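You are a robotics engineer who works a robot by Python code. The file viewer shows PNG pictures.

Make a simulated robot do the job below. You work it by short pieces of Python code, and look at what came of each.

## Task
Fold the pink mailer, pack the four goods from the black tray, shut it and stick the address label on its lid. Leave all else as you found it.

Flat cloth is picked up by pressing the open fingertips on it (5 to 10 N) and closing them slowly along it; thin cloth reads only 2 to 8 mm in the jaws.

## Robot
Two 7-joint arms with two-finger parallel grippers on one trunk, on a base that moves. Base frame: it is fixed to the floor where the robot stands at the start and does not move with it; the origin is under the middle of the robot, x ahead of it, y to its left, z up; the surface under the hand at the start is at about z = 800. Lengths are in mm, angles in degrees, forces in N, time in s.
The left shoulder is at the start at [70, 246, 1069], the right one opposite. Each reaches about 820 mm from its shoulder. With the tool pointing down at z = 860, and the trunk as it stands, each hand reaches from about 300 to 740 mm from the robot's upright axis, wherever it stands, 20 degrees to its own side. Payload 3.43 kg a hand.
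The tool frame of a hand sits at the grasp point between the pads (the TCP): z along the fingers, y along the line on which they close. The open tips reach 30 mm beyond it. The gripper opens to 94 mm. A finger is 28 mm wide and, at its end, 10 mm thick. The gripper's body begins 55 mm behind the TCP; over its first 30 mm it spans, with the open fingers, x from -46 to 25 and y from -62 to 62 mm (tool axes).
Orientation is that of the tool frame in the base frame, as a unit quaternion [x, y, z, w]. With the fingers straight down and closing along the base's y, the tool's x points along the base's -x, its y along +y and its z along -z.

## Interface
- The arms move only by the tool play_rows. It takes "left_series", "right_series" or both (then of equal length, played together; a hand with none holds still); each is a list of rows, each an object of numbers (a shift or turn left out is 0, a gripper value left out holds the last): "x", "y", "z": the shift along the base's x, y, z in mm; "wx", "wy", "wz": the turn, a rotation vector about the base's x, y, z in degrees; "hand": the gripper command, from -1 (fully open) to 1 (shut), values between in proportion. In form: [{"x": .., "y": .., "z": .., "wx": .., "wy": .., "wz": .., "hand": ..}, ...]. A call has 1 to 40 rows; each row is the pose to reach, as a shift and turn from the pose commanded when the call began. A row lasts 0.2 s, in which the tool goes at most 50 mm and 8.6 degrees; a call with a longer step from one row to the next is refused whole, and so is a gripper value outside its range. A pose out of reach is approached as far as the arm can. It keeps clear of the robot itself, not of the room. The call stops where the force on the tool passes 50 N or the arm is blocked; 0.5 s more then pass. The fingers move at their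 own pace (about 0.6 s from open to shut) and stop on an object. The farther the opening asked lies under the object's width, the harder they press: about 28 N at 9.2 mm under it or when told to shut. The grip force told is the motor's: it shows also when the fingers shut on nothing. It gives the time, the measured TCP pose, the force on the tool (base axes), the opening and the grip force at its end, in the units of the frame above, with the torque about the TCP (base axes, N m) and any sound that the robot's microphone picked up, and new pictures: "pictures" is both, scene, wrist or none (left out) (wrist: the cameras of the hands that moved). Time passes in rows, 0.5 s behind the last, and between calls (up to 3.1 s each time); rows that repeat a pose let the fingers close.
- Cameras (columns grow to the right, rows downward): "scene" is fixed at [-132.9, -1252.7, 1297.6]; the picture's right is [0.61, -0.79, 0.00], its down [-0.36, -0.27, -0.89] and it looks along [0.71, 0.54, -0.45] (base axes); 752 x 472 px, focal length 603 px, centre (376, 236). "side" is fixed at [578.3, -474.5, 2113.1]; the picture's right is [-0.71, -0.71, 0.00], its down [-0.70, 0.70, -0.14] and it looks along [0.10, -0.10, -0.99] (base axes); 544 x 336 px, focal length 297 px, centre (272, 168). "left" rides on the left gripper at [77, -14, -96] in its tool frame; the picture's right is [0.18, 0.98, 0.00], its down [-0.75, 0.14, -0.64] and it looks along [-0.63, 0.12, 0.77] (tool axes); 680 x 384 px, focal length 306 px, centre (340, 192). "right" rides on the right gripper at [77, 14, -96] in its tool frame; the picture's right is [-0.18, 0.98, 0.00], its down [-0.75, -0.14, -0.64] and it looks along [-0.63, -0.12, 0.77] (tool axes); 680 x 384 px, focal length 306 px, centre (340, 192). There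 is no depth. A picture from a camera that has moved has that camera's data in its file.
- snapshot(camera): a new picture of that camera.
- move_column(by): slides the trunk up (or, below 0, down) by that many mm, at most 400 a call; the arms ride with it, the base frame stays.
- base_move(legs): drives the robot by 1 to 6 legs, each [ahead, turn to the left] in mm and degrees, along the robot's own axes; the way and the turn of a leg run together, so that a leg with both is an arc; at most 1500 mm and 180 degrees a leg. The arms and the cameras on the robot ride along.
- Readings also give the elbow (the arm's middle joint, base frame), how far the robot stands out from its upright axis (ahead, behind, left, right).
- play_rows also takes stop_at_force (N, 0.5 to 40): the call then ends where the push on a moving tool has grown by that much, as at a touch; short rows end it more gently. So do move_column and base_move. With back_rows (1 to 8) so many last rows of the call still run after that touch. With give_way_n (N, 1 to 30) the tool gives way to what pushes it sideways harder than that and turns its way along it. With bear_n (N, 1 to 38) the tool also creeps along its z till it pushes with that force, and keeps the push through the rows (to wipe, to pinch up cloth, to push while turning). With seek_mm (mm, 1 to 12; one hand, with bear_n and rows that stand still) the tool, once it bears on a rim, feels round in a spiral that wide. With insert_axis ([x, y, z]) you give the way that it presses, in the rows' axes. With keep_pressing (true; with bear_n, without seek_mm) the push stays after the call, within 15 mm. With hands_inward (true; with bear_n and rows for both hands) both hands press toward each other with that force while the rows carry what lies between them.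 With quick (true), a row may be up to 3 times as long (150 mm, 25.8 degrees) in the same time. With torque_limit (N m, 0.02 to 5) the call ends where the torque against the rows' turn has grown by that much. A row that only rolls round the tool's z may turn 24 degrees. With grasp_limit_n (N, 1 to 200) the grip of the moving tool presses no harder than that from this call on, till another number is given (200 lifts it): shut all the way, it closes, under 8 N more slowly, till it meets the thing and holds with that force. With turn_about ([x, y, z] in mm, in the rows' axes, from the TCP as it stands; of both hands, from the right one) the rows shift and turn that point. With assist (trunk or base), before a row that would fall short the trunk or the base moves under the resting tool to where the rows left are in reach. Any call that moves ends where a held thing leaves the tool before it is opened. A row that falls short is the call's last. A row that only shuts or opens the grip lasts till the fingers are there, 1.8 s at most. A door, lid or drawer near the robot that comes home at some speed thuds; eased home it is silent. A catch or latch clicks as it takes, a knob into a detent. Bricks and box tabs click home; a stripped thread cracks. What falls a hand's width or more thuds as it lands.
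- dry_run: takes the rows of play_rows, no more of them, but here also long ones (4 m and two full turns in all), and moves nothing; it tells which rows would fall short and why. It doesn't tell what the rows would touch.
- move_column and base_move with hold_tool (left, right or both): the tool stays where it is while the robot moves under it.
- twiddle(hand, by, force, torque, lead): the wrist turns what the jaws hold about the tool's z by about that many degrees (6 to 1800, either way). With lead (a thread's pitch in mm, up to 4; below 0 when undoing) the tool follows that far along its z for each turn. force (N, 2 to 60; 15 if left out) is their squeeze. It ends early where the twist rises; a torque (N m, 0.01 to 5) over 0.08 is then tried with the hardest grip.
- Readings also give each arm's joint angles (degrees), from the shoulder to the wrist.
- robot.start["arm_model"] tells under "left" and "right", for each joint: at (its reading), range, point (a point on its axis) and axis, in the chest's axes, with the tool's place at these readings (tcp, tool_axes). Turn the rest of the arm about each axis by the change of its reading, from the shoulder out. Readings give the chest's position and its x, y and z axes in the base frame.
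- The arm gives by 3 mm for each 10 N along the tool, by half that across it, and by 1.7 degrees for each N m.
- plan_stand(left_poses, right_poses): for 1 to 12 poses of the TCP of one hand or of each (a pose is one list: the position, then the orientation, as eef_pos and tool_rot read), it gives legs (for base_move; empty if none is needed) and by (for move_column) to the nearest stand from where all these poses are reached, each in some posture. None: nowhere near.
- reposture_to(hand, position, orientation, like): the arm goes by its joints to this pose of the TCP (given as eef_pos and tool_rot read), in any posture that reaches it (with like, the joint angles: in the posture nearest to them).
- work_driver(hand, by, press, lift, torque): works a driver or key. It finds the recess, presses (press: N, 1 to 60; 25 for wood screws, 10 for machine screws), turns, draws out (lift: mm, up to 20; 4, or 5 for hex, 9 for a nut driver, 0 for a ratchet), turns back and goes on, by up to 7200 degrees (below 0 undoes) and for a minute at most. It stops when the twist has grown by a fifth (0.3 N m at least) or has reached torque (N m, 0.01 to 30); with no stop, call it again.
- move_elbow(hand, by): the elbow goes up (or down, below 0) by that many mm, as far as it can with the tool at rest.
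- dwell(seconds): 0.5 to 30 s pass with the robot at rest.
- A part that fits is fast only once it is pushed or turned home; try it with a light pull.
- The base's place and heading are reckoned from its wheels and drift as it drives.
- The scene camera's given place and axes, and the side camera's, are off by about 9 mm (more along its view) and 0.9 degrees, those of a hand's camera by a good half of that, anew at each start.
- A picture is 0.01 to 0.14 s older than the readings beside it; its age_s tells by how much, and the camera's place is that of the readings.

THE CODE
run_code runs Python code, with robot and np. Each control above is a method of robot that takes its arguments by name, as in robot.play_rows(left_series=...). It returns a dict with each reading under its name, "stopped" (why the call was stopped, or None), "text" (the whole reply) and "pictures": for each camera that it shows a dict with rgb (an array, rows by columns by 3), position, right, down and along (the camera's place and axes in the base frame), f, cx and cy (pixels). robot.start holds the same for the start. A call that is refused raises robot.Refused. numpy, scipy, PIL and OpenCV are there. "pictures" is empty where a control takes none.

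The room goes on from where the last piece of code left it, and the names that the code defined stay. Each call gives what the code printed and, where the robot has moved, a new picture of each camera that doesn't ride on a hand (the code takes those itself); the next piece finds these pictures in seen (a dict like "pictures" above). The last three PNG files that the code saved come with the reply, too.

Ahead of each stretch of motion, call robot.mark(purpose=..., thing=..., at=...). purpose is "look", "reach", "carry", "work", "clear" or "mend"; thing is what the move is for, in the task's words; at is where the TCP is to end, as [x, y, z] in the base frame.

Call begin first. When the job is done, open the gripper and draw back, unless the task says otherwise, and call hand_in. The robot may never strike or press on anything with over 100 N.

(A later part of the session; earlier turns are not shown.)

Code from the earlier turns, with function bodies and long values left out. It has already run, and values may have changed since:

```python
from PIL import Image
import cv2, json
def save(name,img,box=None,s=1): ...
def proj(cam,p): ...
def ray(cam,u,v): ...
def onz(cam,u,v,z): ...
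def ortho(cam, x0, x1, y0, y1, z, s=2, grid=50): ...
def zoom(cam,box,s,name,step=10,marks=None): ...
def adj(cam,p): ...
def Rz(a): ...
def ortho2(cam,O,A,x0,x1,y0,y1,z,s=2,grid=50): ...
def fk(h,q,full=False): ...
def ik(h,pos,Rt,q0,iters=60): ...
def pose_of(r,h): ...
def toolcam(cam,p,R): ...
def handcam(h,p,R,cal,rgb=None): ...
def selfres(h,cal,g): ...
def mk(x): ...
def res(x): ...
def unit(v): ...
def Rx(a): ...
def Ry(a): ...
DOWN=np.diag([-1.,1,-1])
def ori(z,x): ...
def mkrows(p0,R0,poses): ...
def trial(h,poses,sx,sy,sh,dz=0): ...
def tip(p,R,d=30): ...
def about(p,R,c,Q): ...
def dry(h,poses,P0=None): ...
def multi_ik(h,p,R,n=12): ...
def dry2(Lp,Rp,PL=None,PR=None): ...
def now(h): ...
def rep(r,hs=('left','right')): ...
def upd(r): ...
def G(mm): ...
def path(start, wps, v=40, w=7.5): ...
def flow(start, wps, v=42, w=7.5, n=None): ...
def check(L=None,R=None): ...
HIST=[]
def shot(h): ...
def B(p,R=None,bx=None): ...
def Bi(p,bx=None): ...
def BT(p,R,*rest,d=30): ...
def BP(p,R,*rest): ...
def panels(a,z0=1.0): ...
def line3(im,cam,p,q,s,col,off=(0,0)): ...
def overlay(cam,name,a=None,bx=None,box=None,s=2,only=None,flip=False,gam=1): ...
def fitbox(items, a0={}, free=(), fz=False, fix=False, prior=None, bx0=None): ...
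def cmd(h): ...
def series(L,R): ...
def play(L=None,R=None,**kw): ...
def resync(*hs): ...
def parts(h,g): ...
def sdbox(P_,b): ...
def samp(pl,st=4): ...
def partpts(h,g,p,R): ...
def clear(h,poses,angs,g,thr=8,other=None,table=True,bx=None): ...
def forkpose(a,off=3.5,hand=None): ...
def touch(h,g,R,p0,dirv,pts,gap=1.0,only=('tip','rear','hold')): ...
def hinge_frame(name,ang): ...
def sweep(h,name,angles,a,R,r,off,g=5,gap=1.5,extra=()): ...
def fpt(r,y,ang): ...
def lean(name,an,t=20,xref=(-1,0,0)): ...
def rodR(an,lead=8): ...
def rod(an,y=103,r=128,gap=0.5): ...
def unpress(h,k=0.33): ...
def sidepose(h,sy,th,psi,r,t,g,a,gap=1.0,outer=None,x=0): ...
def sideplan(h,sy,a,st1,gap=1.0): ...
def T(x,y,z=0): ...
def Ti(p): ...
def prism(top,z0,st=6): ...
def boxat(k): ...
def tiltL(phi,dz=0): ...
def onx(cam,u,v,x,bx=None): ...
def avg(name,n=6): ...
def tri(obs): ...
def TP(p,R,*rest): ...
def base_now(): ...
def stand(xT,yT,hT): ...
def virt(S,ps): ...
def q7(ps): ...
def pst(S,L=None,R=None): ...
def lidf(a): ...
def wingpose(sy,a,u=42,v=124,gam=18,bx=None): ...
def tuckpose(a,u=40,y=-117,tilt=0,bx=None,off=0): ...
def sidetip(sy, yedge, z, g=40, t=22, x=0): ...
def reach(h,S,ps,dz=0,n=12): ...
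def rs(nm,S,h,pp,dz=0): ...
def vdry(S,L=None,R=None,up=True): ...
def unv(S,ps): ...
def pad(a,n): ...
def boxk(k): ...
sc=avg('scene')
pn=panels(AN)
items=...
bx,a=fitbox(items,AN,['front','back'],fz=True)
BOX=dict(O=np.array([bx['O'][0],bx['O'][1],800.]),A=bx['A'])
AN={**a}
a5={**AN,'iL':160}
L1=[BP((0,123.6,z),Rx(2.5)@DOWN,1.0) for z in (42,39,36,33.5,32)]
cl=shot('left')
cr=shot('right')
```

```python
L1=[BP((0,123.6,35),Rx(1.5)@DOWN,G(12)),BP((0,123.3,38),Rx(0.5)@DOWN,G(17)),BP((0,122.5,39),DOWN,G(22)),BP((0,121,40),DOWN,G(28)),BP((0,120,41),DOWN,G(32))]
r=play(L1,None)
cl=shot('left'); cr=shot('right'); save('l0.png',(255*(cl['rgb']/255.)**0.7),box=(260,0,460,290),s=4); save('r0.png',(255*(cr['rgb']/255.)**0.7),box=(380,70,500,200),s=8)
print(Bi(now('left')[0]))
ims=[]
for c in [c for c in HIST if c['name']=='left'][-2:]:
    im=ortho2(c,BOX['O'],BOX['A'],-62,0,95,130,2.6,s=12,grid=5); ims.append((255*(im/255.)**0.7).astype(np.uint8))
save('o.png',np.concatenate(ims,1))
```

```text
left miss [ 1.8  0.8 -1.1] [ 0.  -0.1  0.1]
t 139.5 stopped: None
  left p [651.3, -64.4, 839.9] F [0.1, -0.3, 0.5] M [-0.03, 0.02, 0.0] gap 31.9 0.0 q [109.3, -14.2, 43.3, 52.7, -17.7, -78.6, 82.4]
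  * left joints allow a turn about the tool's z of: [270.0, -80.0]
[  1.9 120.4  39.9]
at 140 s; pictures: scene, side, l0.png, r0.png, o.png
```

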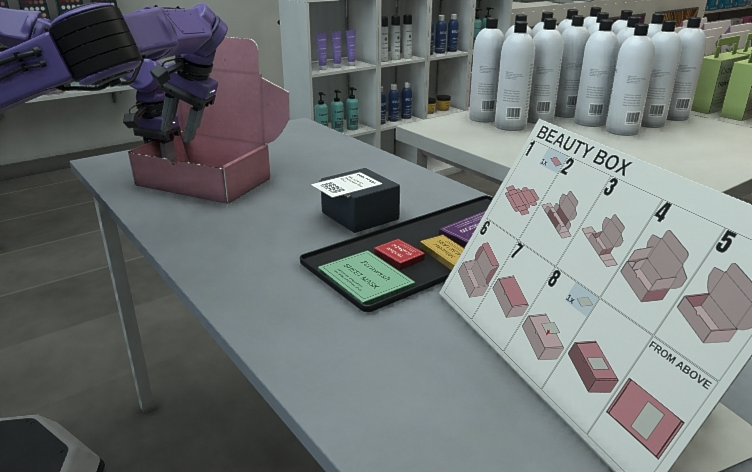

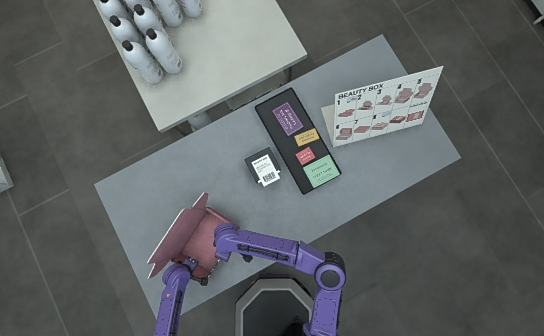

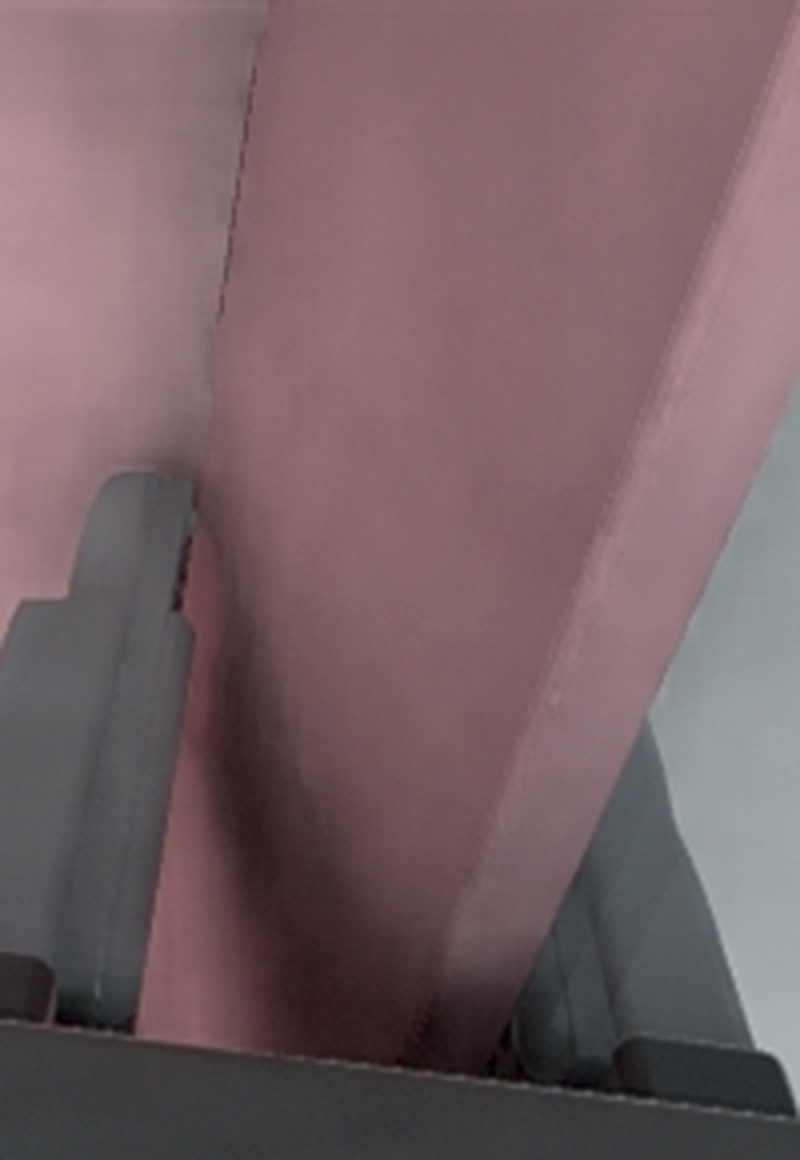

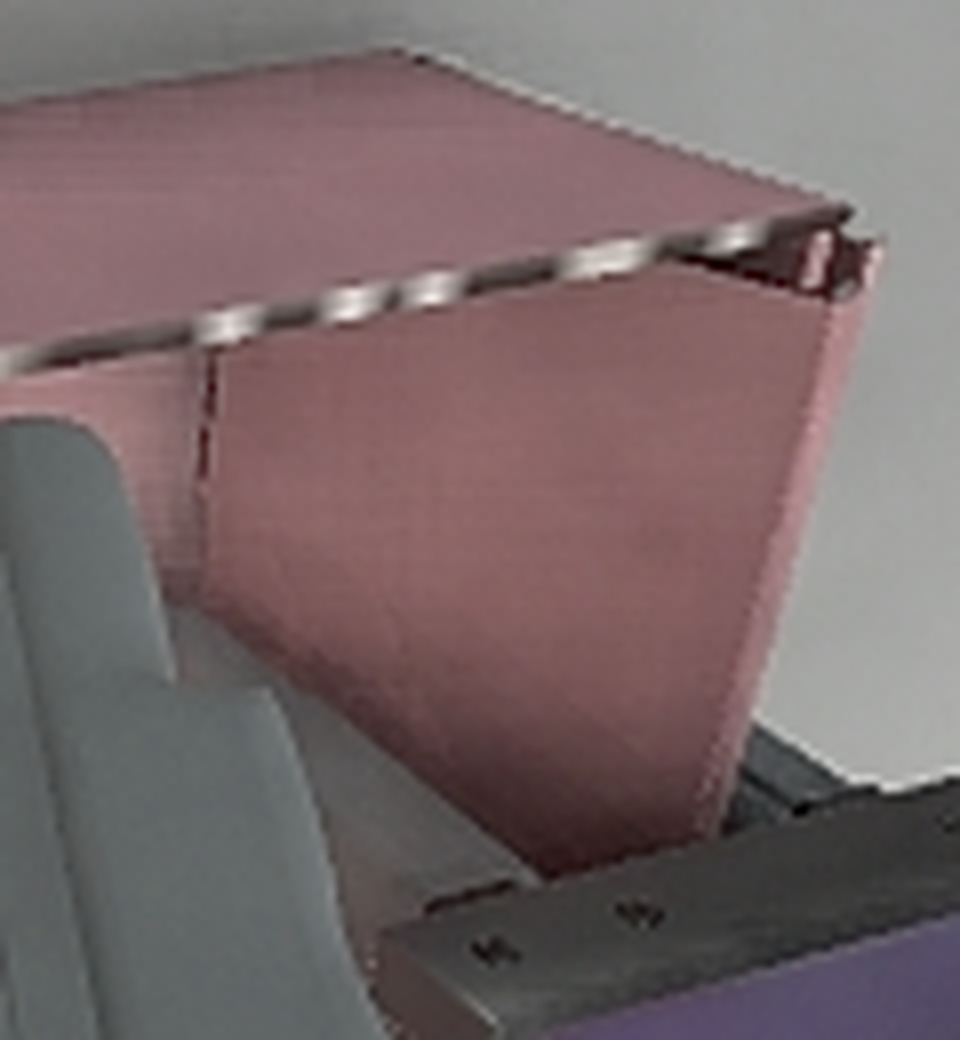

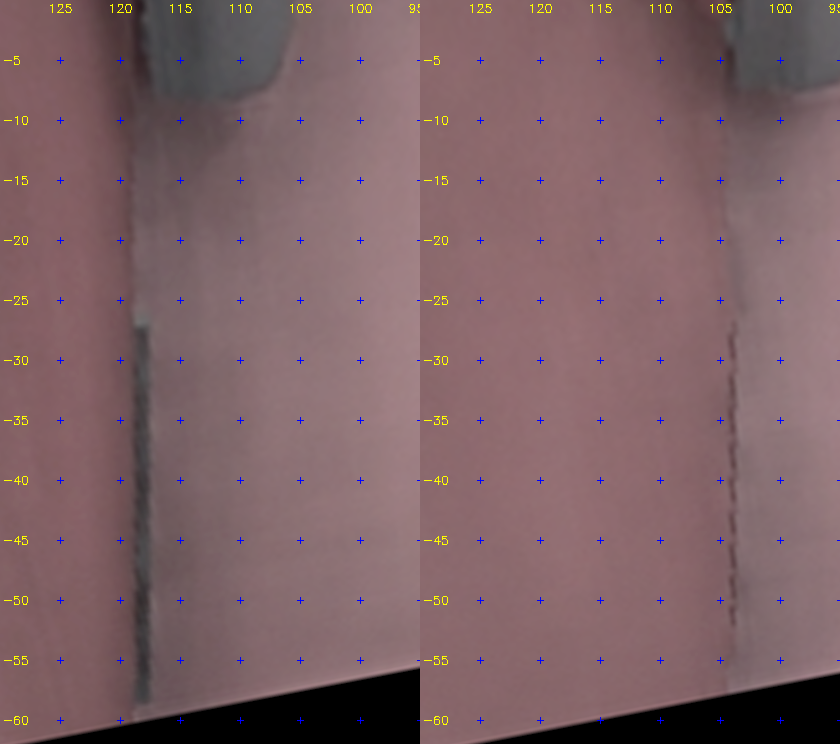

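```python
Ls=[c for c in HIST if c['name']=='left']; Rs_=[c for c in HIST if c['name']=='right']
for i in range(1,9): print(-i,np.round(Ls[-i]['tool'][0],1),np.round(Rs_[-i]['tool'][0],1))
cr=avg('right',8); cl=avg('left',8)
g=lambda im:(255*(np.asarray(im)/255.)**0.7).astype(np.uint8)
def crop(c,b,s): return np.array(Image.fromarray(g(c['rgb'])).crop(b).resize(((b[2]-b[0])*s,(b[3]-b[1])*s),Image.BICUBIC))
save('e.png',np.concatenate([crop(cr,(120,135,175,190),12),crop(cr,(462,82,502,137),12)],1))
a_=crop(Ls[-2],(260,0,480,290),3); b_=crop([c for c in Rs_ if abs(c['tool'][0][2]-842)<1.6 and abs(c['tool'][0][1]+360)<3][-1],(200,0,420,290),3)[:,::-1]
save('m.png',np.concatenate([a_,b_],1))
save('l.png',g(cl['rgb']),s=2)
```

```text
-1 [650.7 -64.8 841.4] [ 591.  -241.4  968.3]
-2 [649.9 -61.7 840.3] [ 589.3 -240.3  969.6]
-3 [650.5 -61.1 845. ] [ 591.1 -240.6  969.3]
-4 [570.5  26.5 972.3] [ 591.3 -240.5  969.2]
-5 [ 607.8 -122.6  841.6] [ 538.9 -359.3  845.9]
-6 [ 608.1 -122.6  842.4] [ 540.8 -360.   841.7]
-7 [ 608.7 -122.   842.6] [ 539.3 -359.   844.8]
-8 [ 610.5 -117.3  842.7] [ 538.5 -359.   859.9]
at 140 s; pictures: e.png, m.png, l.png
```

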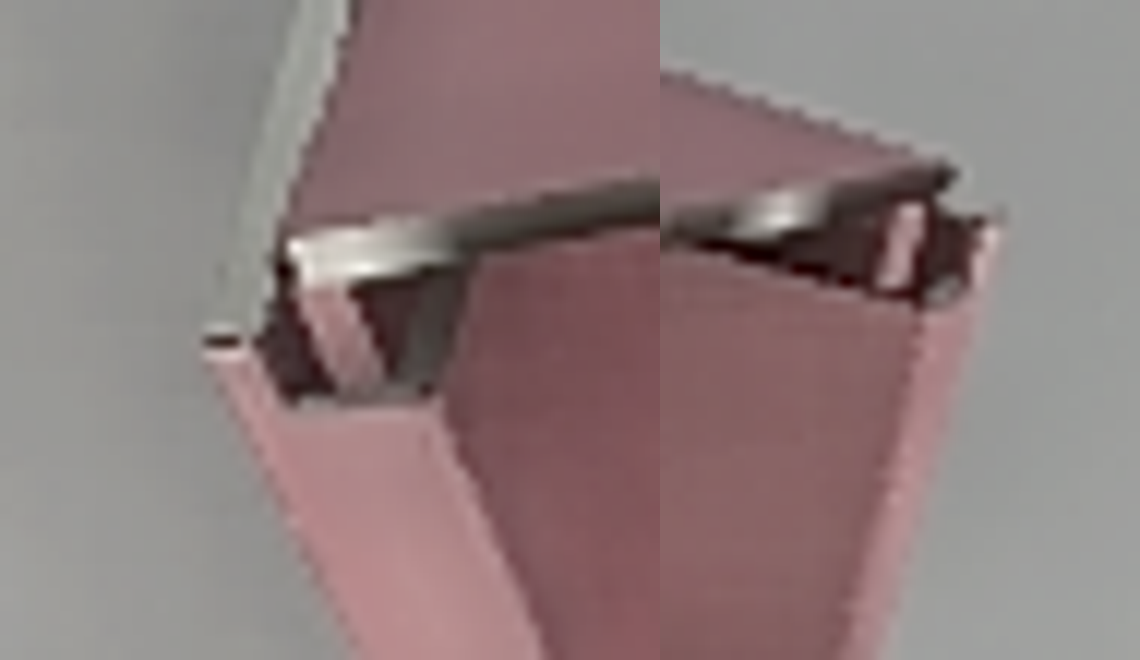

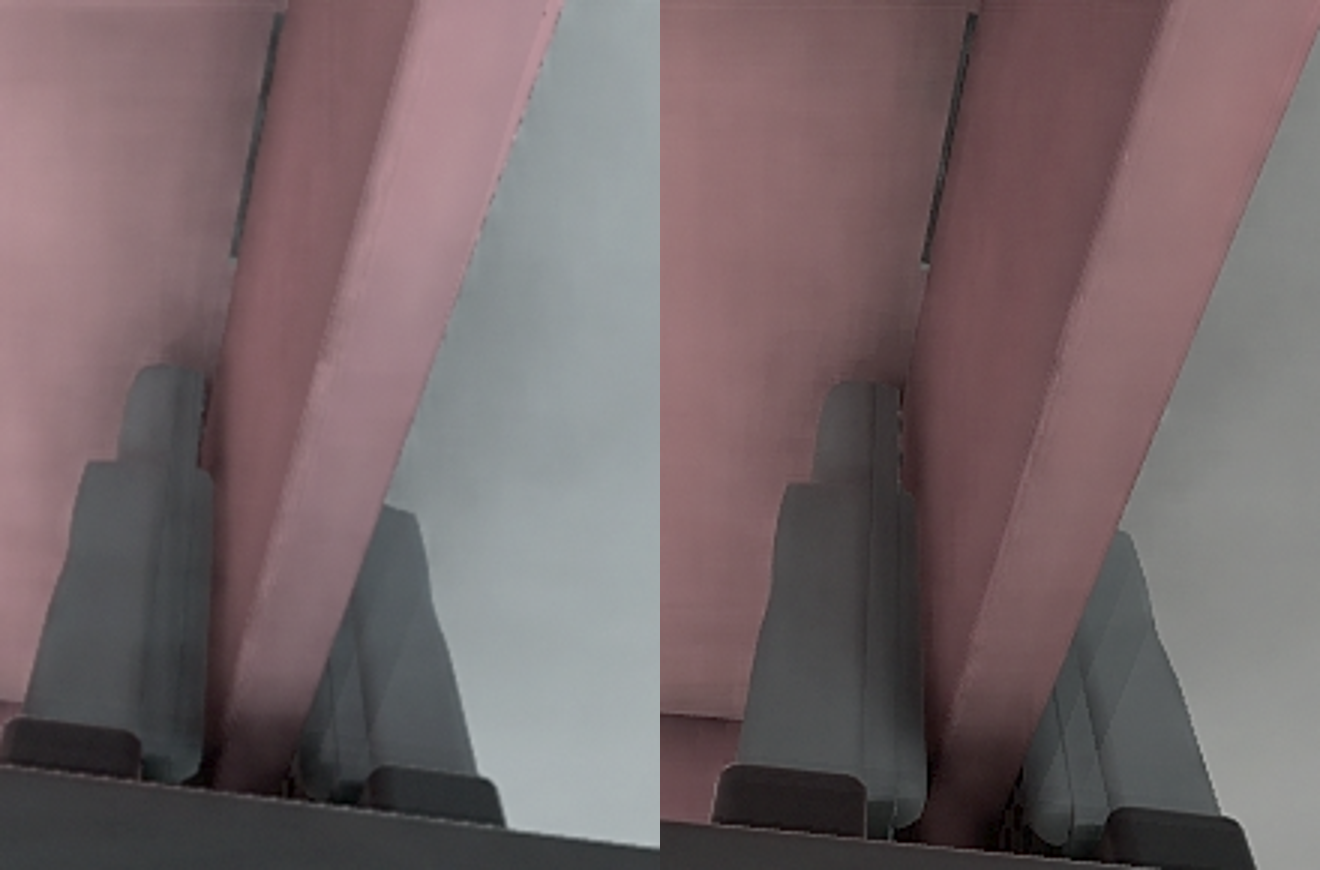

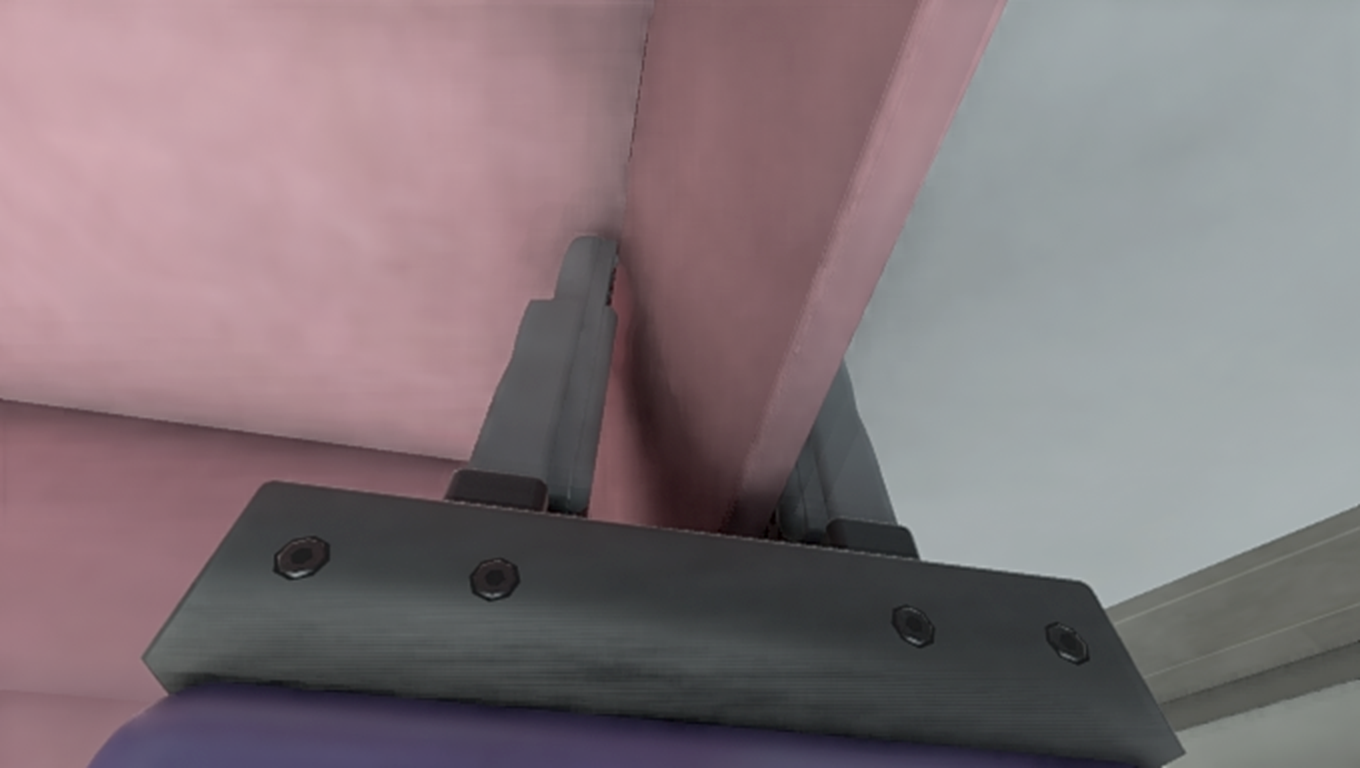

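```python
sc=shot('scene')
zoom(cr,(110,60,500,290),3,'z2.png')
b0=dict(O=B((0,6.3,0)),A=BOX['A'])
overlay(cr,'r.png',{**AN,'iL':165},bx=b0,s=2); overlay(cl,'l.png',{**AN,'iL':165},bx=b0,s=2)
```

```text
at 140 s; pictures: z2.png, r.png, l.png
```

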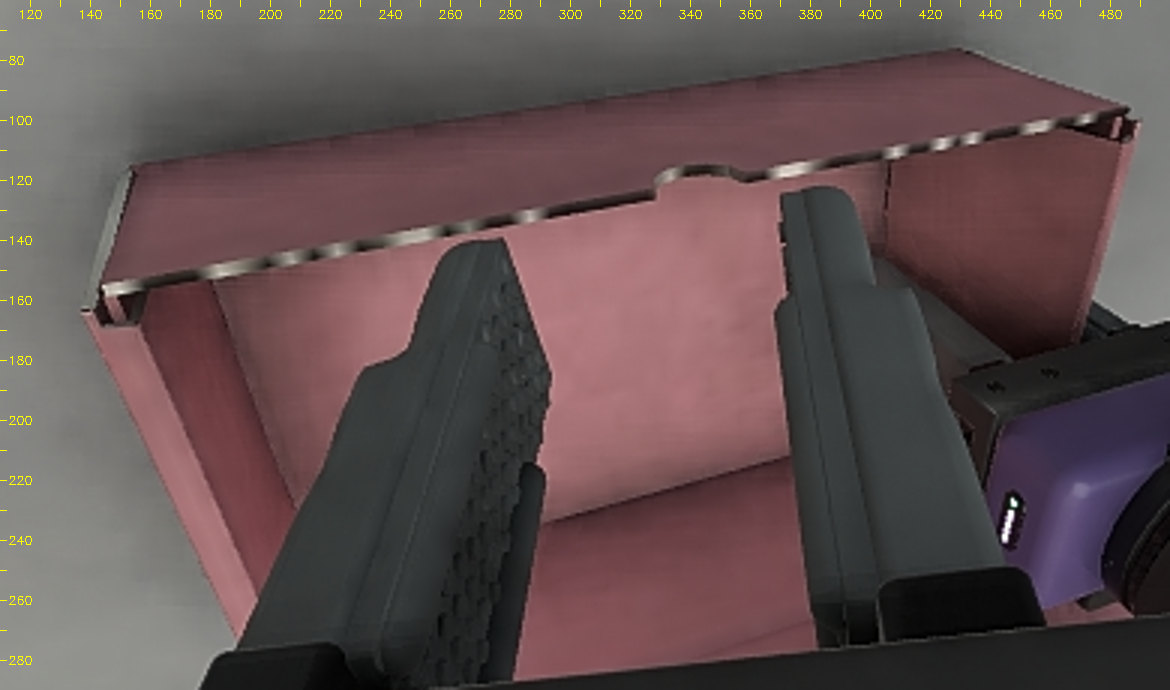

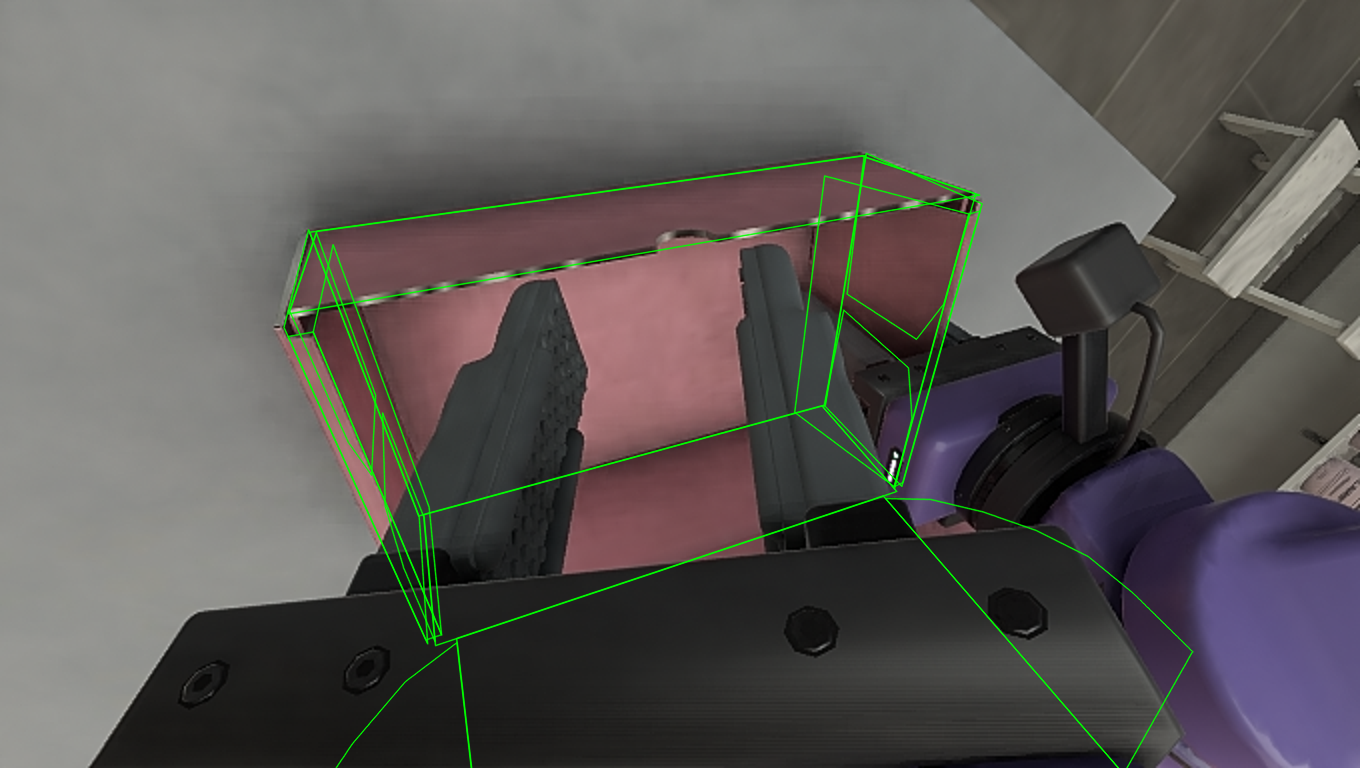

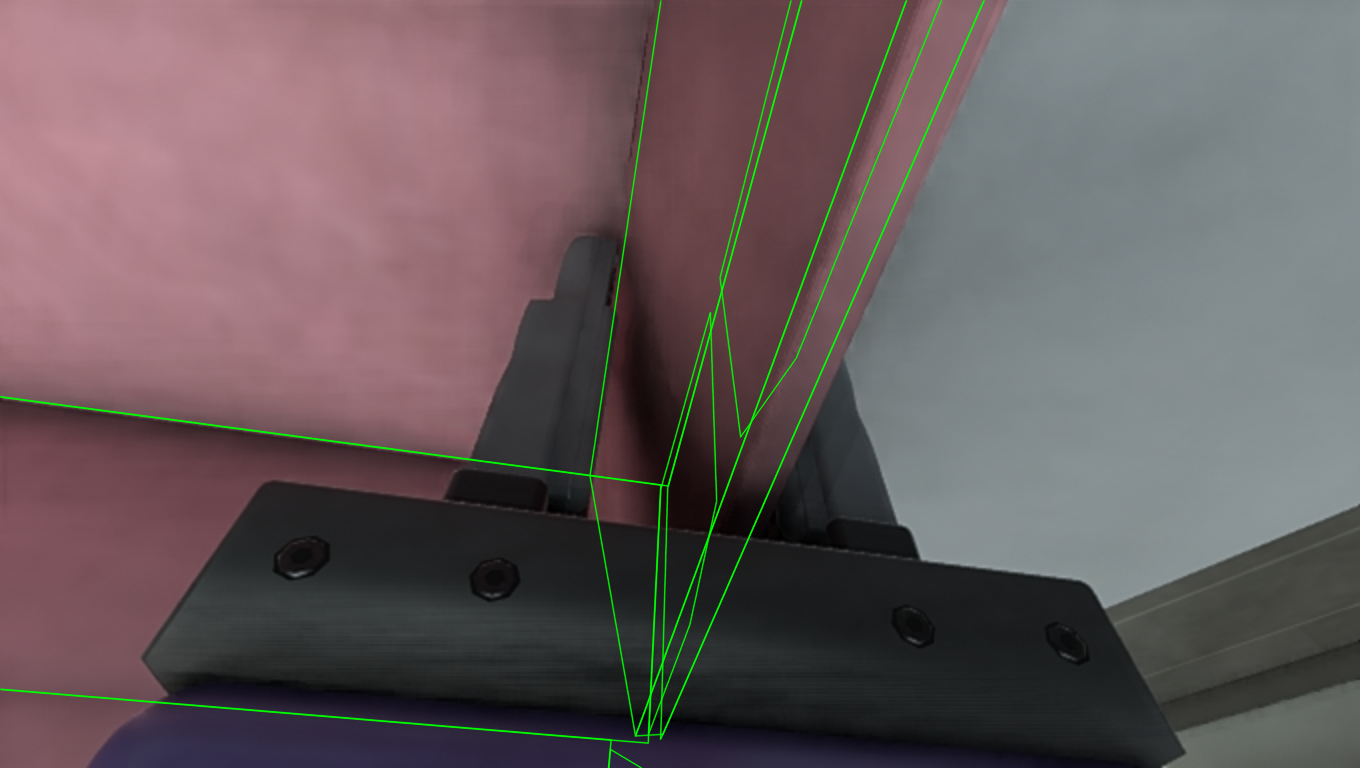

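```python
BOX=dict(O=B((0,5.5,0)),A=BOX['A'])
L1=[BP((0,115.5,45),DOWN,G(31)),BP((0,118,49),Rx(0.5)@DOWN,G(26)),BP((0,121,50),Rx(1)@DOWN,G(19)),BP((0,123,50),Rx(1.5)@DOWN,1.0),BP((0,123.3,50),Rx(2)@DOWN,1.0)]
L1+=[BP((0,y,z),Rx(2)@DOWN,1.0) for y,z in ((123.5,47),(124,43),(124.8,39),(125.5,35),(126,31),(126.3,28))]
robot.mark(purpose='mend',thing='pink mailer: left tabs into slots',at=[float(x) for x in B((0,124,40))])
r=play(L1,None,grasp_limit_n=200)
cl=shot('left'); cr=shot('right'); save('l0.png',g(cl['rgb']),box=(260,0,460,290),s=4); save('r0.png',g(cr['rgb']),box=(380,70,500,200),s=8)
print(Bi(now('left')[0]))
```

```text
left miss [ 0.9 -0.8 16.9] [-1.1 -0.8  0.2]
t 142.2 stopped: None
  left p [647.9, -54.5, 844.9] F [1.0, -3.5, 33.5] M [-0.48, -0.04, -0.04] gap 13.1 27.8 q [110.5, -13.4, 42.3, 54.3, -17.1, -78.6, 82.1]
  * left joints allow a turn about the tool's z of: [280.0, -80.0]
[  0.7 125.3  44.9]
at 142 s; pictures: scene, side, l0.png, r0.png
```

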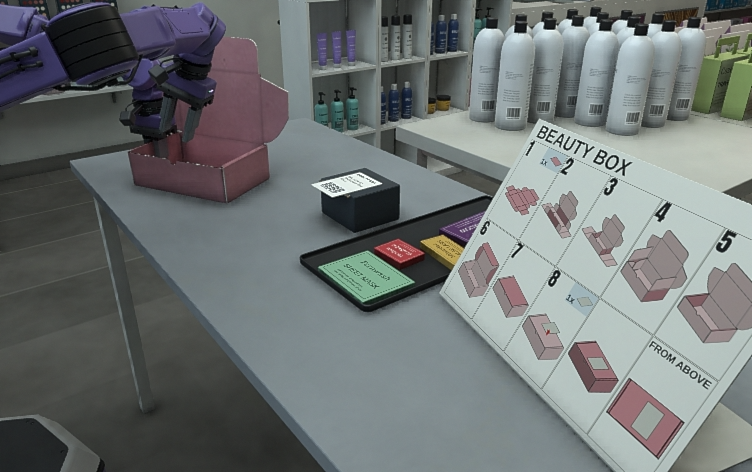

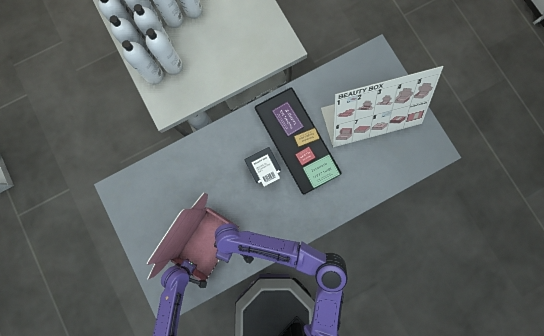

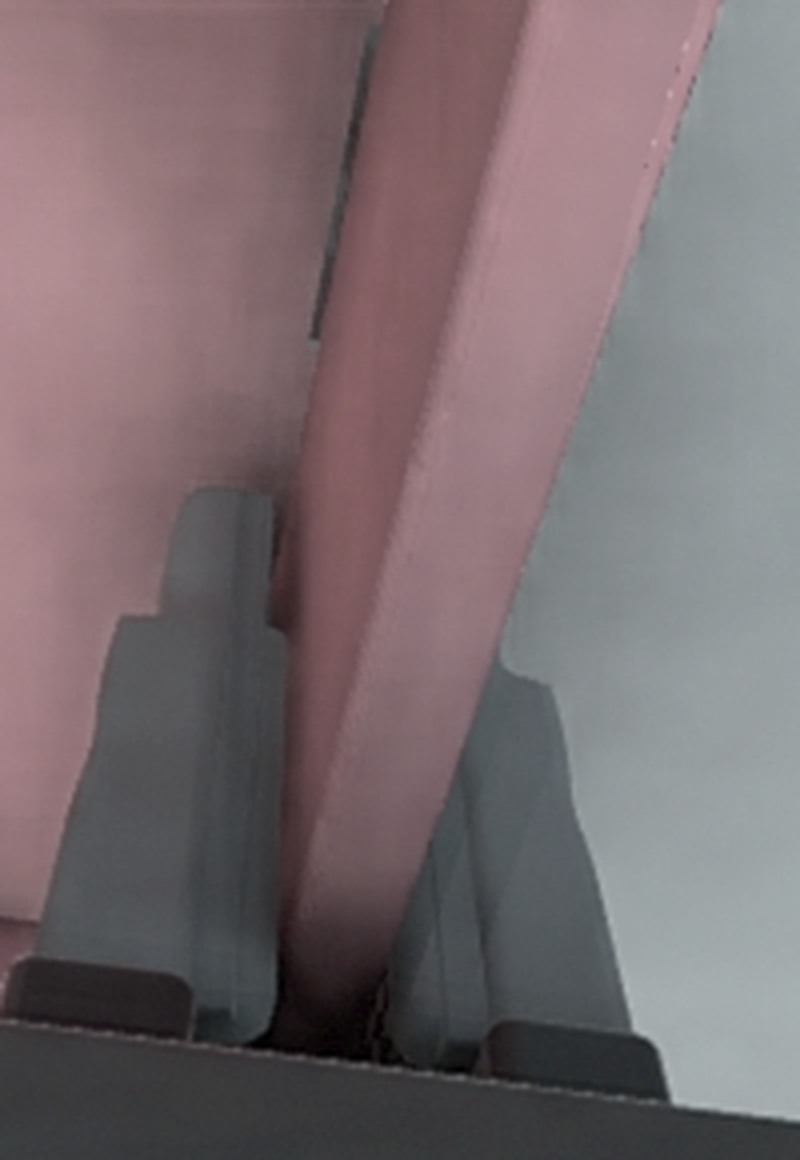

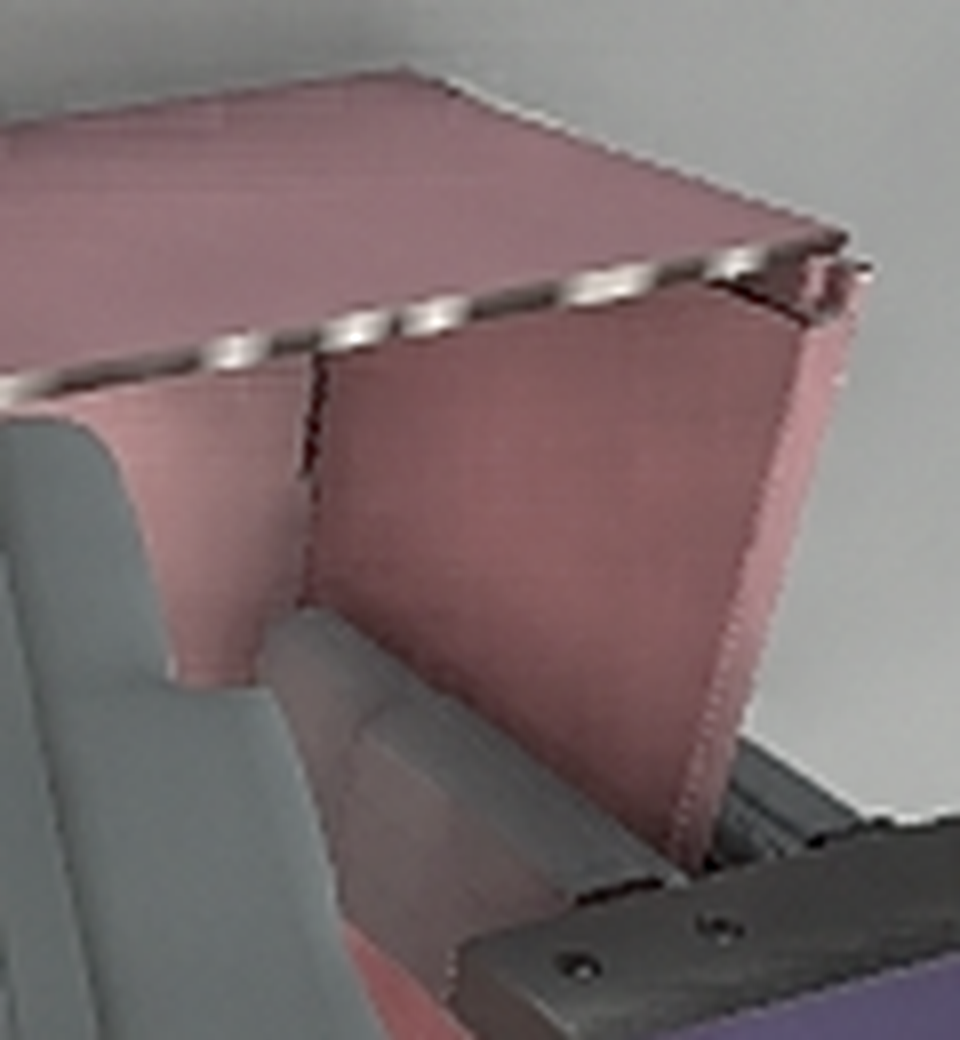

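```python
def strip(c,sy=1):
    im=ortho2(c,BOX['O'],BOX['A'],-62,0,*((108,128) if sy>0 else (-128,-108)),2.6,s=12,grid=5); return g(im)
ims=[strip(cl)]
r=play([BP((0,124.8,34),Rx(1)@DOWN,1.0),BP((0,123.8,39),Rx(0.3)@DOWN,1.0),BP((0,123.5,42),DOWN,1.0)],None,grasp_limit_n=11)
ims.append(strip(shot('left')))
for F in (7,4.5):
    if 'click' in r['text']: break
    r=play([BP((0,123.5,42),DOWN,1.0)],None,grasp_limit_n=F); ims.append(strip(shot('left')))
save('o.png',np.concatenate(ims,1))
```

```text
left miss [-0.3 -0.6  0.3] [0.4 0.2 0.3]
t 143.2 stopped: None
  left p [647.3, -57.0, 842.3] F [0.4, 0.3, -0.5] M [0.1, 0.09, 0.0] gap 13.4 9.2 q [111.0, -13.2, 42.3, 55.6, -17.1, -77.5, 82.0]
  * left joints allow a turn about the tool's z of: [280.0, -90.0]
left miss [ 1.8 -0.9 -3. ] [ 0.3 -0.2  0.1]
t 144.0 stopped: None
  left p [649.4, -57.3, 839.0] F [0.6, 0.5, -0.9] M [0.12, 0.01, -0.02] gap 13.5 8.6 q [111.0, -13.1, 42.3, 55.7, -17.3, -77.1, 81.9]
  * left joints allow a turn about the tool's z of: [280.0, -90.0]
left miss [-0.1  0.8 -1.4] [0.2 0.1 0.3]
t 144.9 stopped: None
  left p [647.5, -55.6, 840.6] F [0.0, 0.1, -1.9] M [0.15, 0.06, 0.04] gap 13.8 5.8 q [111.1, -12.9, 42.3, 55.9, -17.0, -77.2, 81.8]
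  * left joints allow a turn about the tool's z of: [280.0, -90.0]
at 145 s; pictures: scene, side, o.png
```

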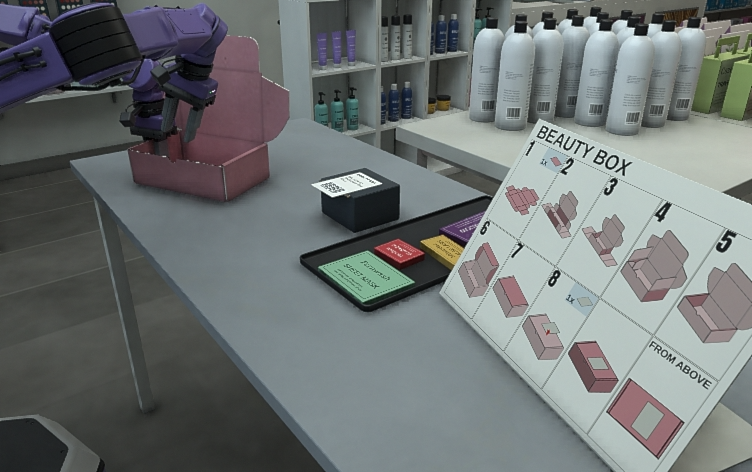

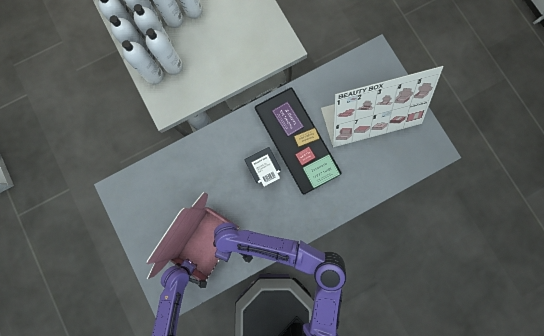

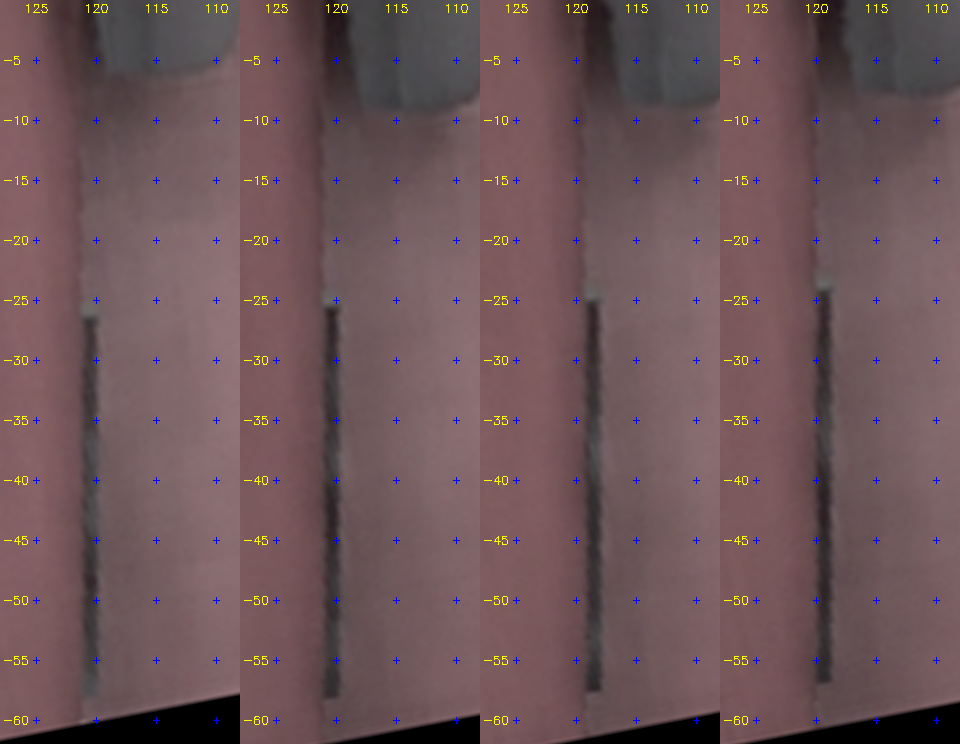

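```python
Ls=[c for c in HIST if c['name']=='left']; Rs_=[c for c in HIST if c['name']=='right']
def toolortho(c,sy,z=79.5,zref=None):
    # top view of the wall at height z, in a level frame under the tool
    p,R=c['tool']; A=np.degrees(np.arctan2(-R[1,0],-R[0,0]))
    im=ortho2(c,np.array([p[0],p[1],800.]),A,-62,-18,-22,22,z,s=7,grid=5); im=g(im)
    cv2.putText(im,'%s z%.0f'%(c['name'],p[2]-800),(30,40),0,0.5,(0,255,255),1); return im
for i,c in enumerate(Ls[-22:]): print(i-22,np.round(c['tool'][0],1))
print(len(Ls),len(Rs_))
sel=[Ls[-1],Ls[-5],Ls[-6],Ls[-15],Ls[-16]]
rsel=[c for c in Rs_ if abs(c['tool'][0][1]+358)<7 and abs(c['tool'][0][0]-539)<4]
print([np.round(c['tool'][0],1) for c in rsel])
row1=np.concatenate([toolortho(c,1) for c in sel],1); row2=np.concatenate([toolortho(c,-1) for c in [rsel[0],rsel[1],rsel[-3],rsel[-2],rsel[-1]]],1)
old=[c for c in Ls if abs(c['tool'][0][1]-118)<14 and abs(c['tool'][0][0]-606)<14 and c['tool'][0][2]<875]
print([np.round(c['tool'][0],1) for c in old])
o5=(old*5)[-5:] if len(old)<5 else old[-5:]
row3=np.concatenate([toolortho(c,1) for c in o5],1)
save('o.png',np.concatenate([row1,row2,row3],0))
```

```text
-22 [ 607.  -123.2  844. ]
-21 [ 608.1 -122.6  843.1]
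-20 [ 610.5 -117.3  842.7]
-19 [ 608.7 -122.   842.6]
-18 [ 608.1 -122.6  842.4]
-17 [ 607.8 -122.6  841.6]
-16 [570.5  26.5 972.3]
-15 [650.5 -61.1 845. ]
-14 [649.9 -61.7 840.3]
-13 [650.7 -64.8 841.4]
-12 [650.7 -64.8 841.4]
-11 [650.7 -64.8 841.4]
-10 [650.7 -64.8 841.4]
-9 [650.7 -64.8 841.4]
-8 [650.7 -64.8 841.4]
-7 [650.7 -64.8 841.4]
-6 [650.7 -64.8 841.4]
-5 [650.7 -64.8 841.4]
-4 [647.4 -54.8 845.7]
-3 [646.9 -55.6 841.5]
-2 [647.8 -57.  841.1]
-1 [648.4 -56.3 841.8]
50 41
[array([ 540.2, -353.3,  856.3]), array([ 538.9, -359.3,  858.3]), array([ 538.9, -359.3,  858.3]), array([ 538.5, -359. ,  859.9]), array([ 539.3, -359. ,  844.8]), array([ 540.8, -360. ,  841.7]), array([ 538.9, -359.3,  845.9])]
[array([606.3, 110.6, 847.6]), array([604.8, 116.7, 845.7]), array([605.8, 116.5, 844.9]), array([605.7, 117.3, 846.2]), array([604. , 115.5, 841.1]), array([606.1, 118.5, 844.4])]
at 145 s; pictures: o.png
```

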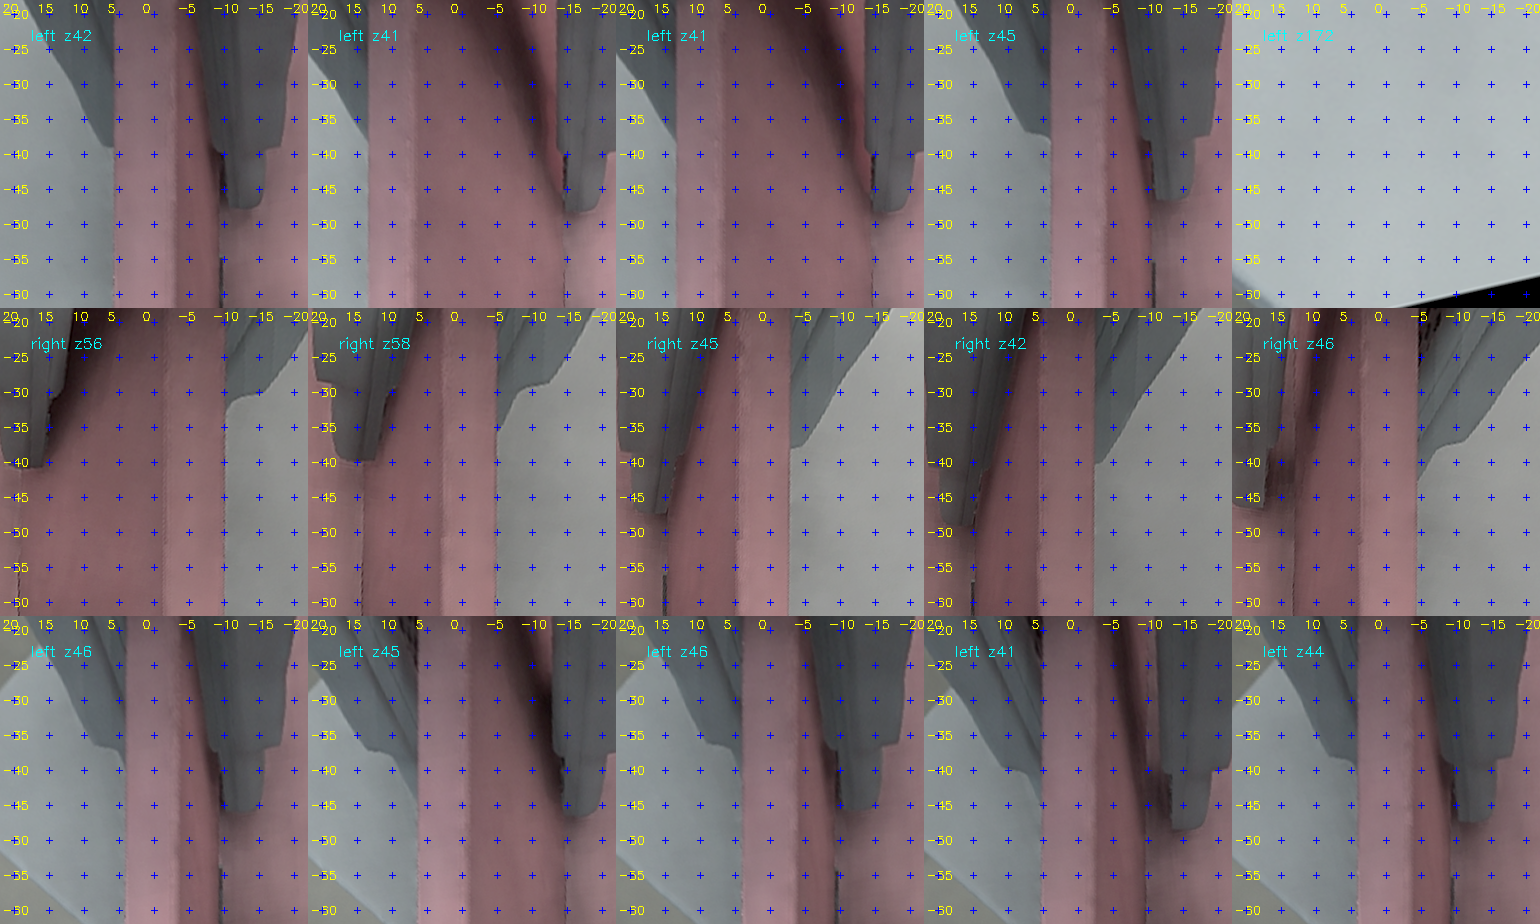

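```python
c_now=avg('right',6)
Rs_=[c for c in HIST if c['name']=='right']
tr=[c for c in Rs_ if abs(c['tool'][0][2]-969)<3]
print(len(tr),[np.round(c['tool'][0],1).tolist() for c in tr])
pick=[tr[0],tr[1],tr[2],tr[3],tr[-7],c_now]
ims=[crop(c,(455,88,497,165),6) for c in pick]
ims2=[crop(c,(392,108,434,160),6) for c in pick]
save('e.png',np.concatenate([np.concatenate(ims,1),np.concatenate(ims2,1)],0))
fl=[c for c in Rs_ if abs(c['tool'][0][1]+511)<4][-1]; up=[c for c in Rs_ if abs(c['tool'][0][1]+398)<4 and c['tool'][0][2]>940][-1]; ed=[c for c in Rs_ if abs(c['tool'][0][1]+568)<4][-1]
save('t.png',np.concatenate([crop(fl,(100,0,170,120),7),crop(up,(385,0,435,120),7),crop(ed,(420,130,460,250),7)],1))
```

```text
19 [[591.3, -240.5, 969.2], [591.1, -240.6, 969.3], [589.3, -240.3, 969.6], [591.0, -241.4, 968.3], [591.0, -241.4, 968.3], [591.0, -241.4, 968.3], [591.0, -241.4, 968.3], [591.0, -241.4, 968.3], [591.0, -241.4, 968.3], [591.0, -241.4, 968.3], [591.0, -241.4, 968.3], [591.0, -241.4, 968.3], [589.1, -240.7, 969.2], [591.7, -241.3, 968.9], [591.7, -241.3, 968.9], [591.7, -241.3, 968.9], [591.7, -241.3, 968.9], [591.7, -241.3, 968.9], [591.7, -241.3, 968.9]]
at 145 s; pictures: e.png, t.png
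```

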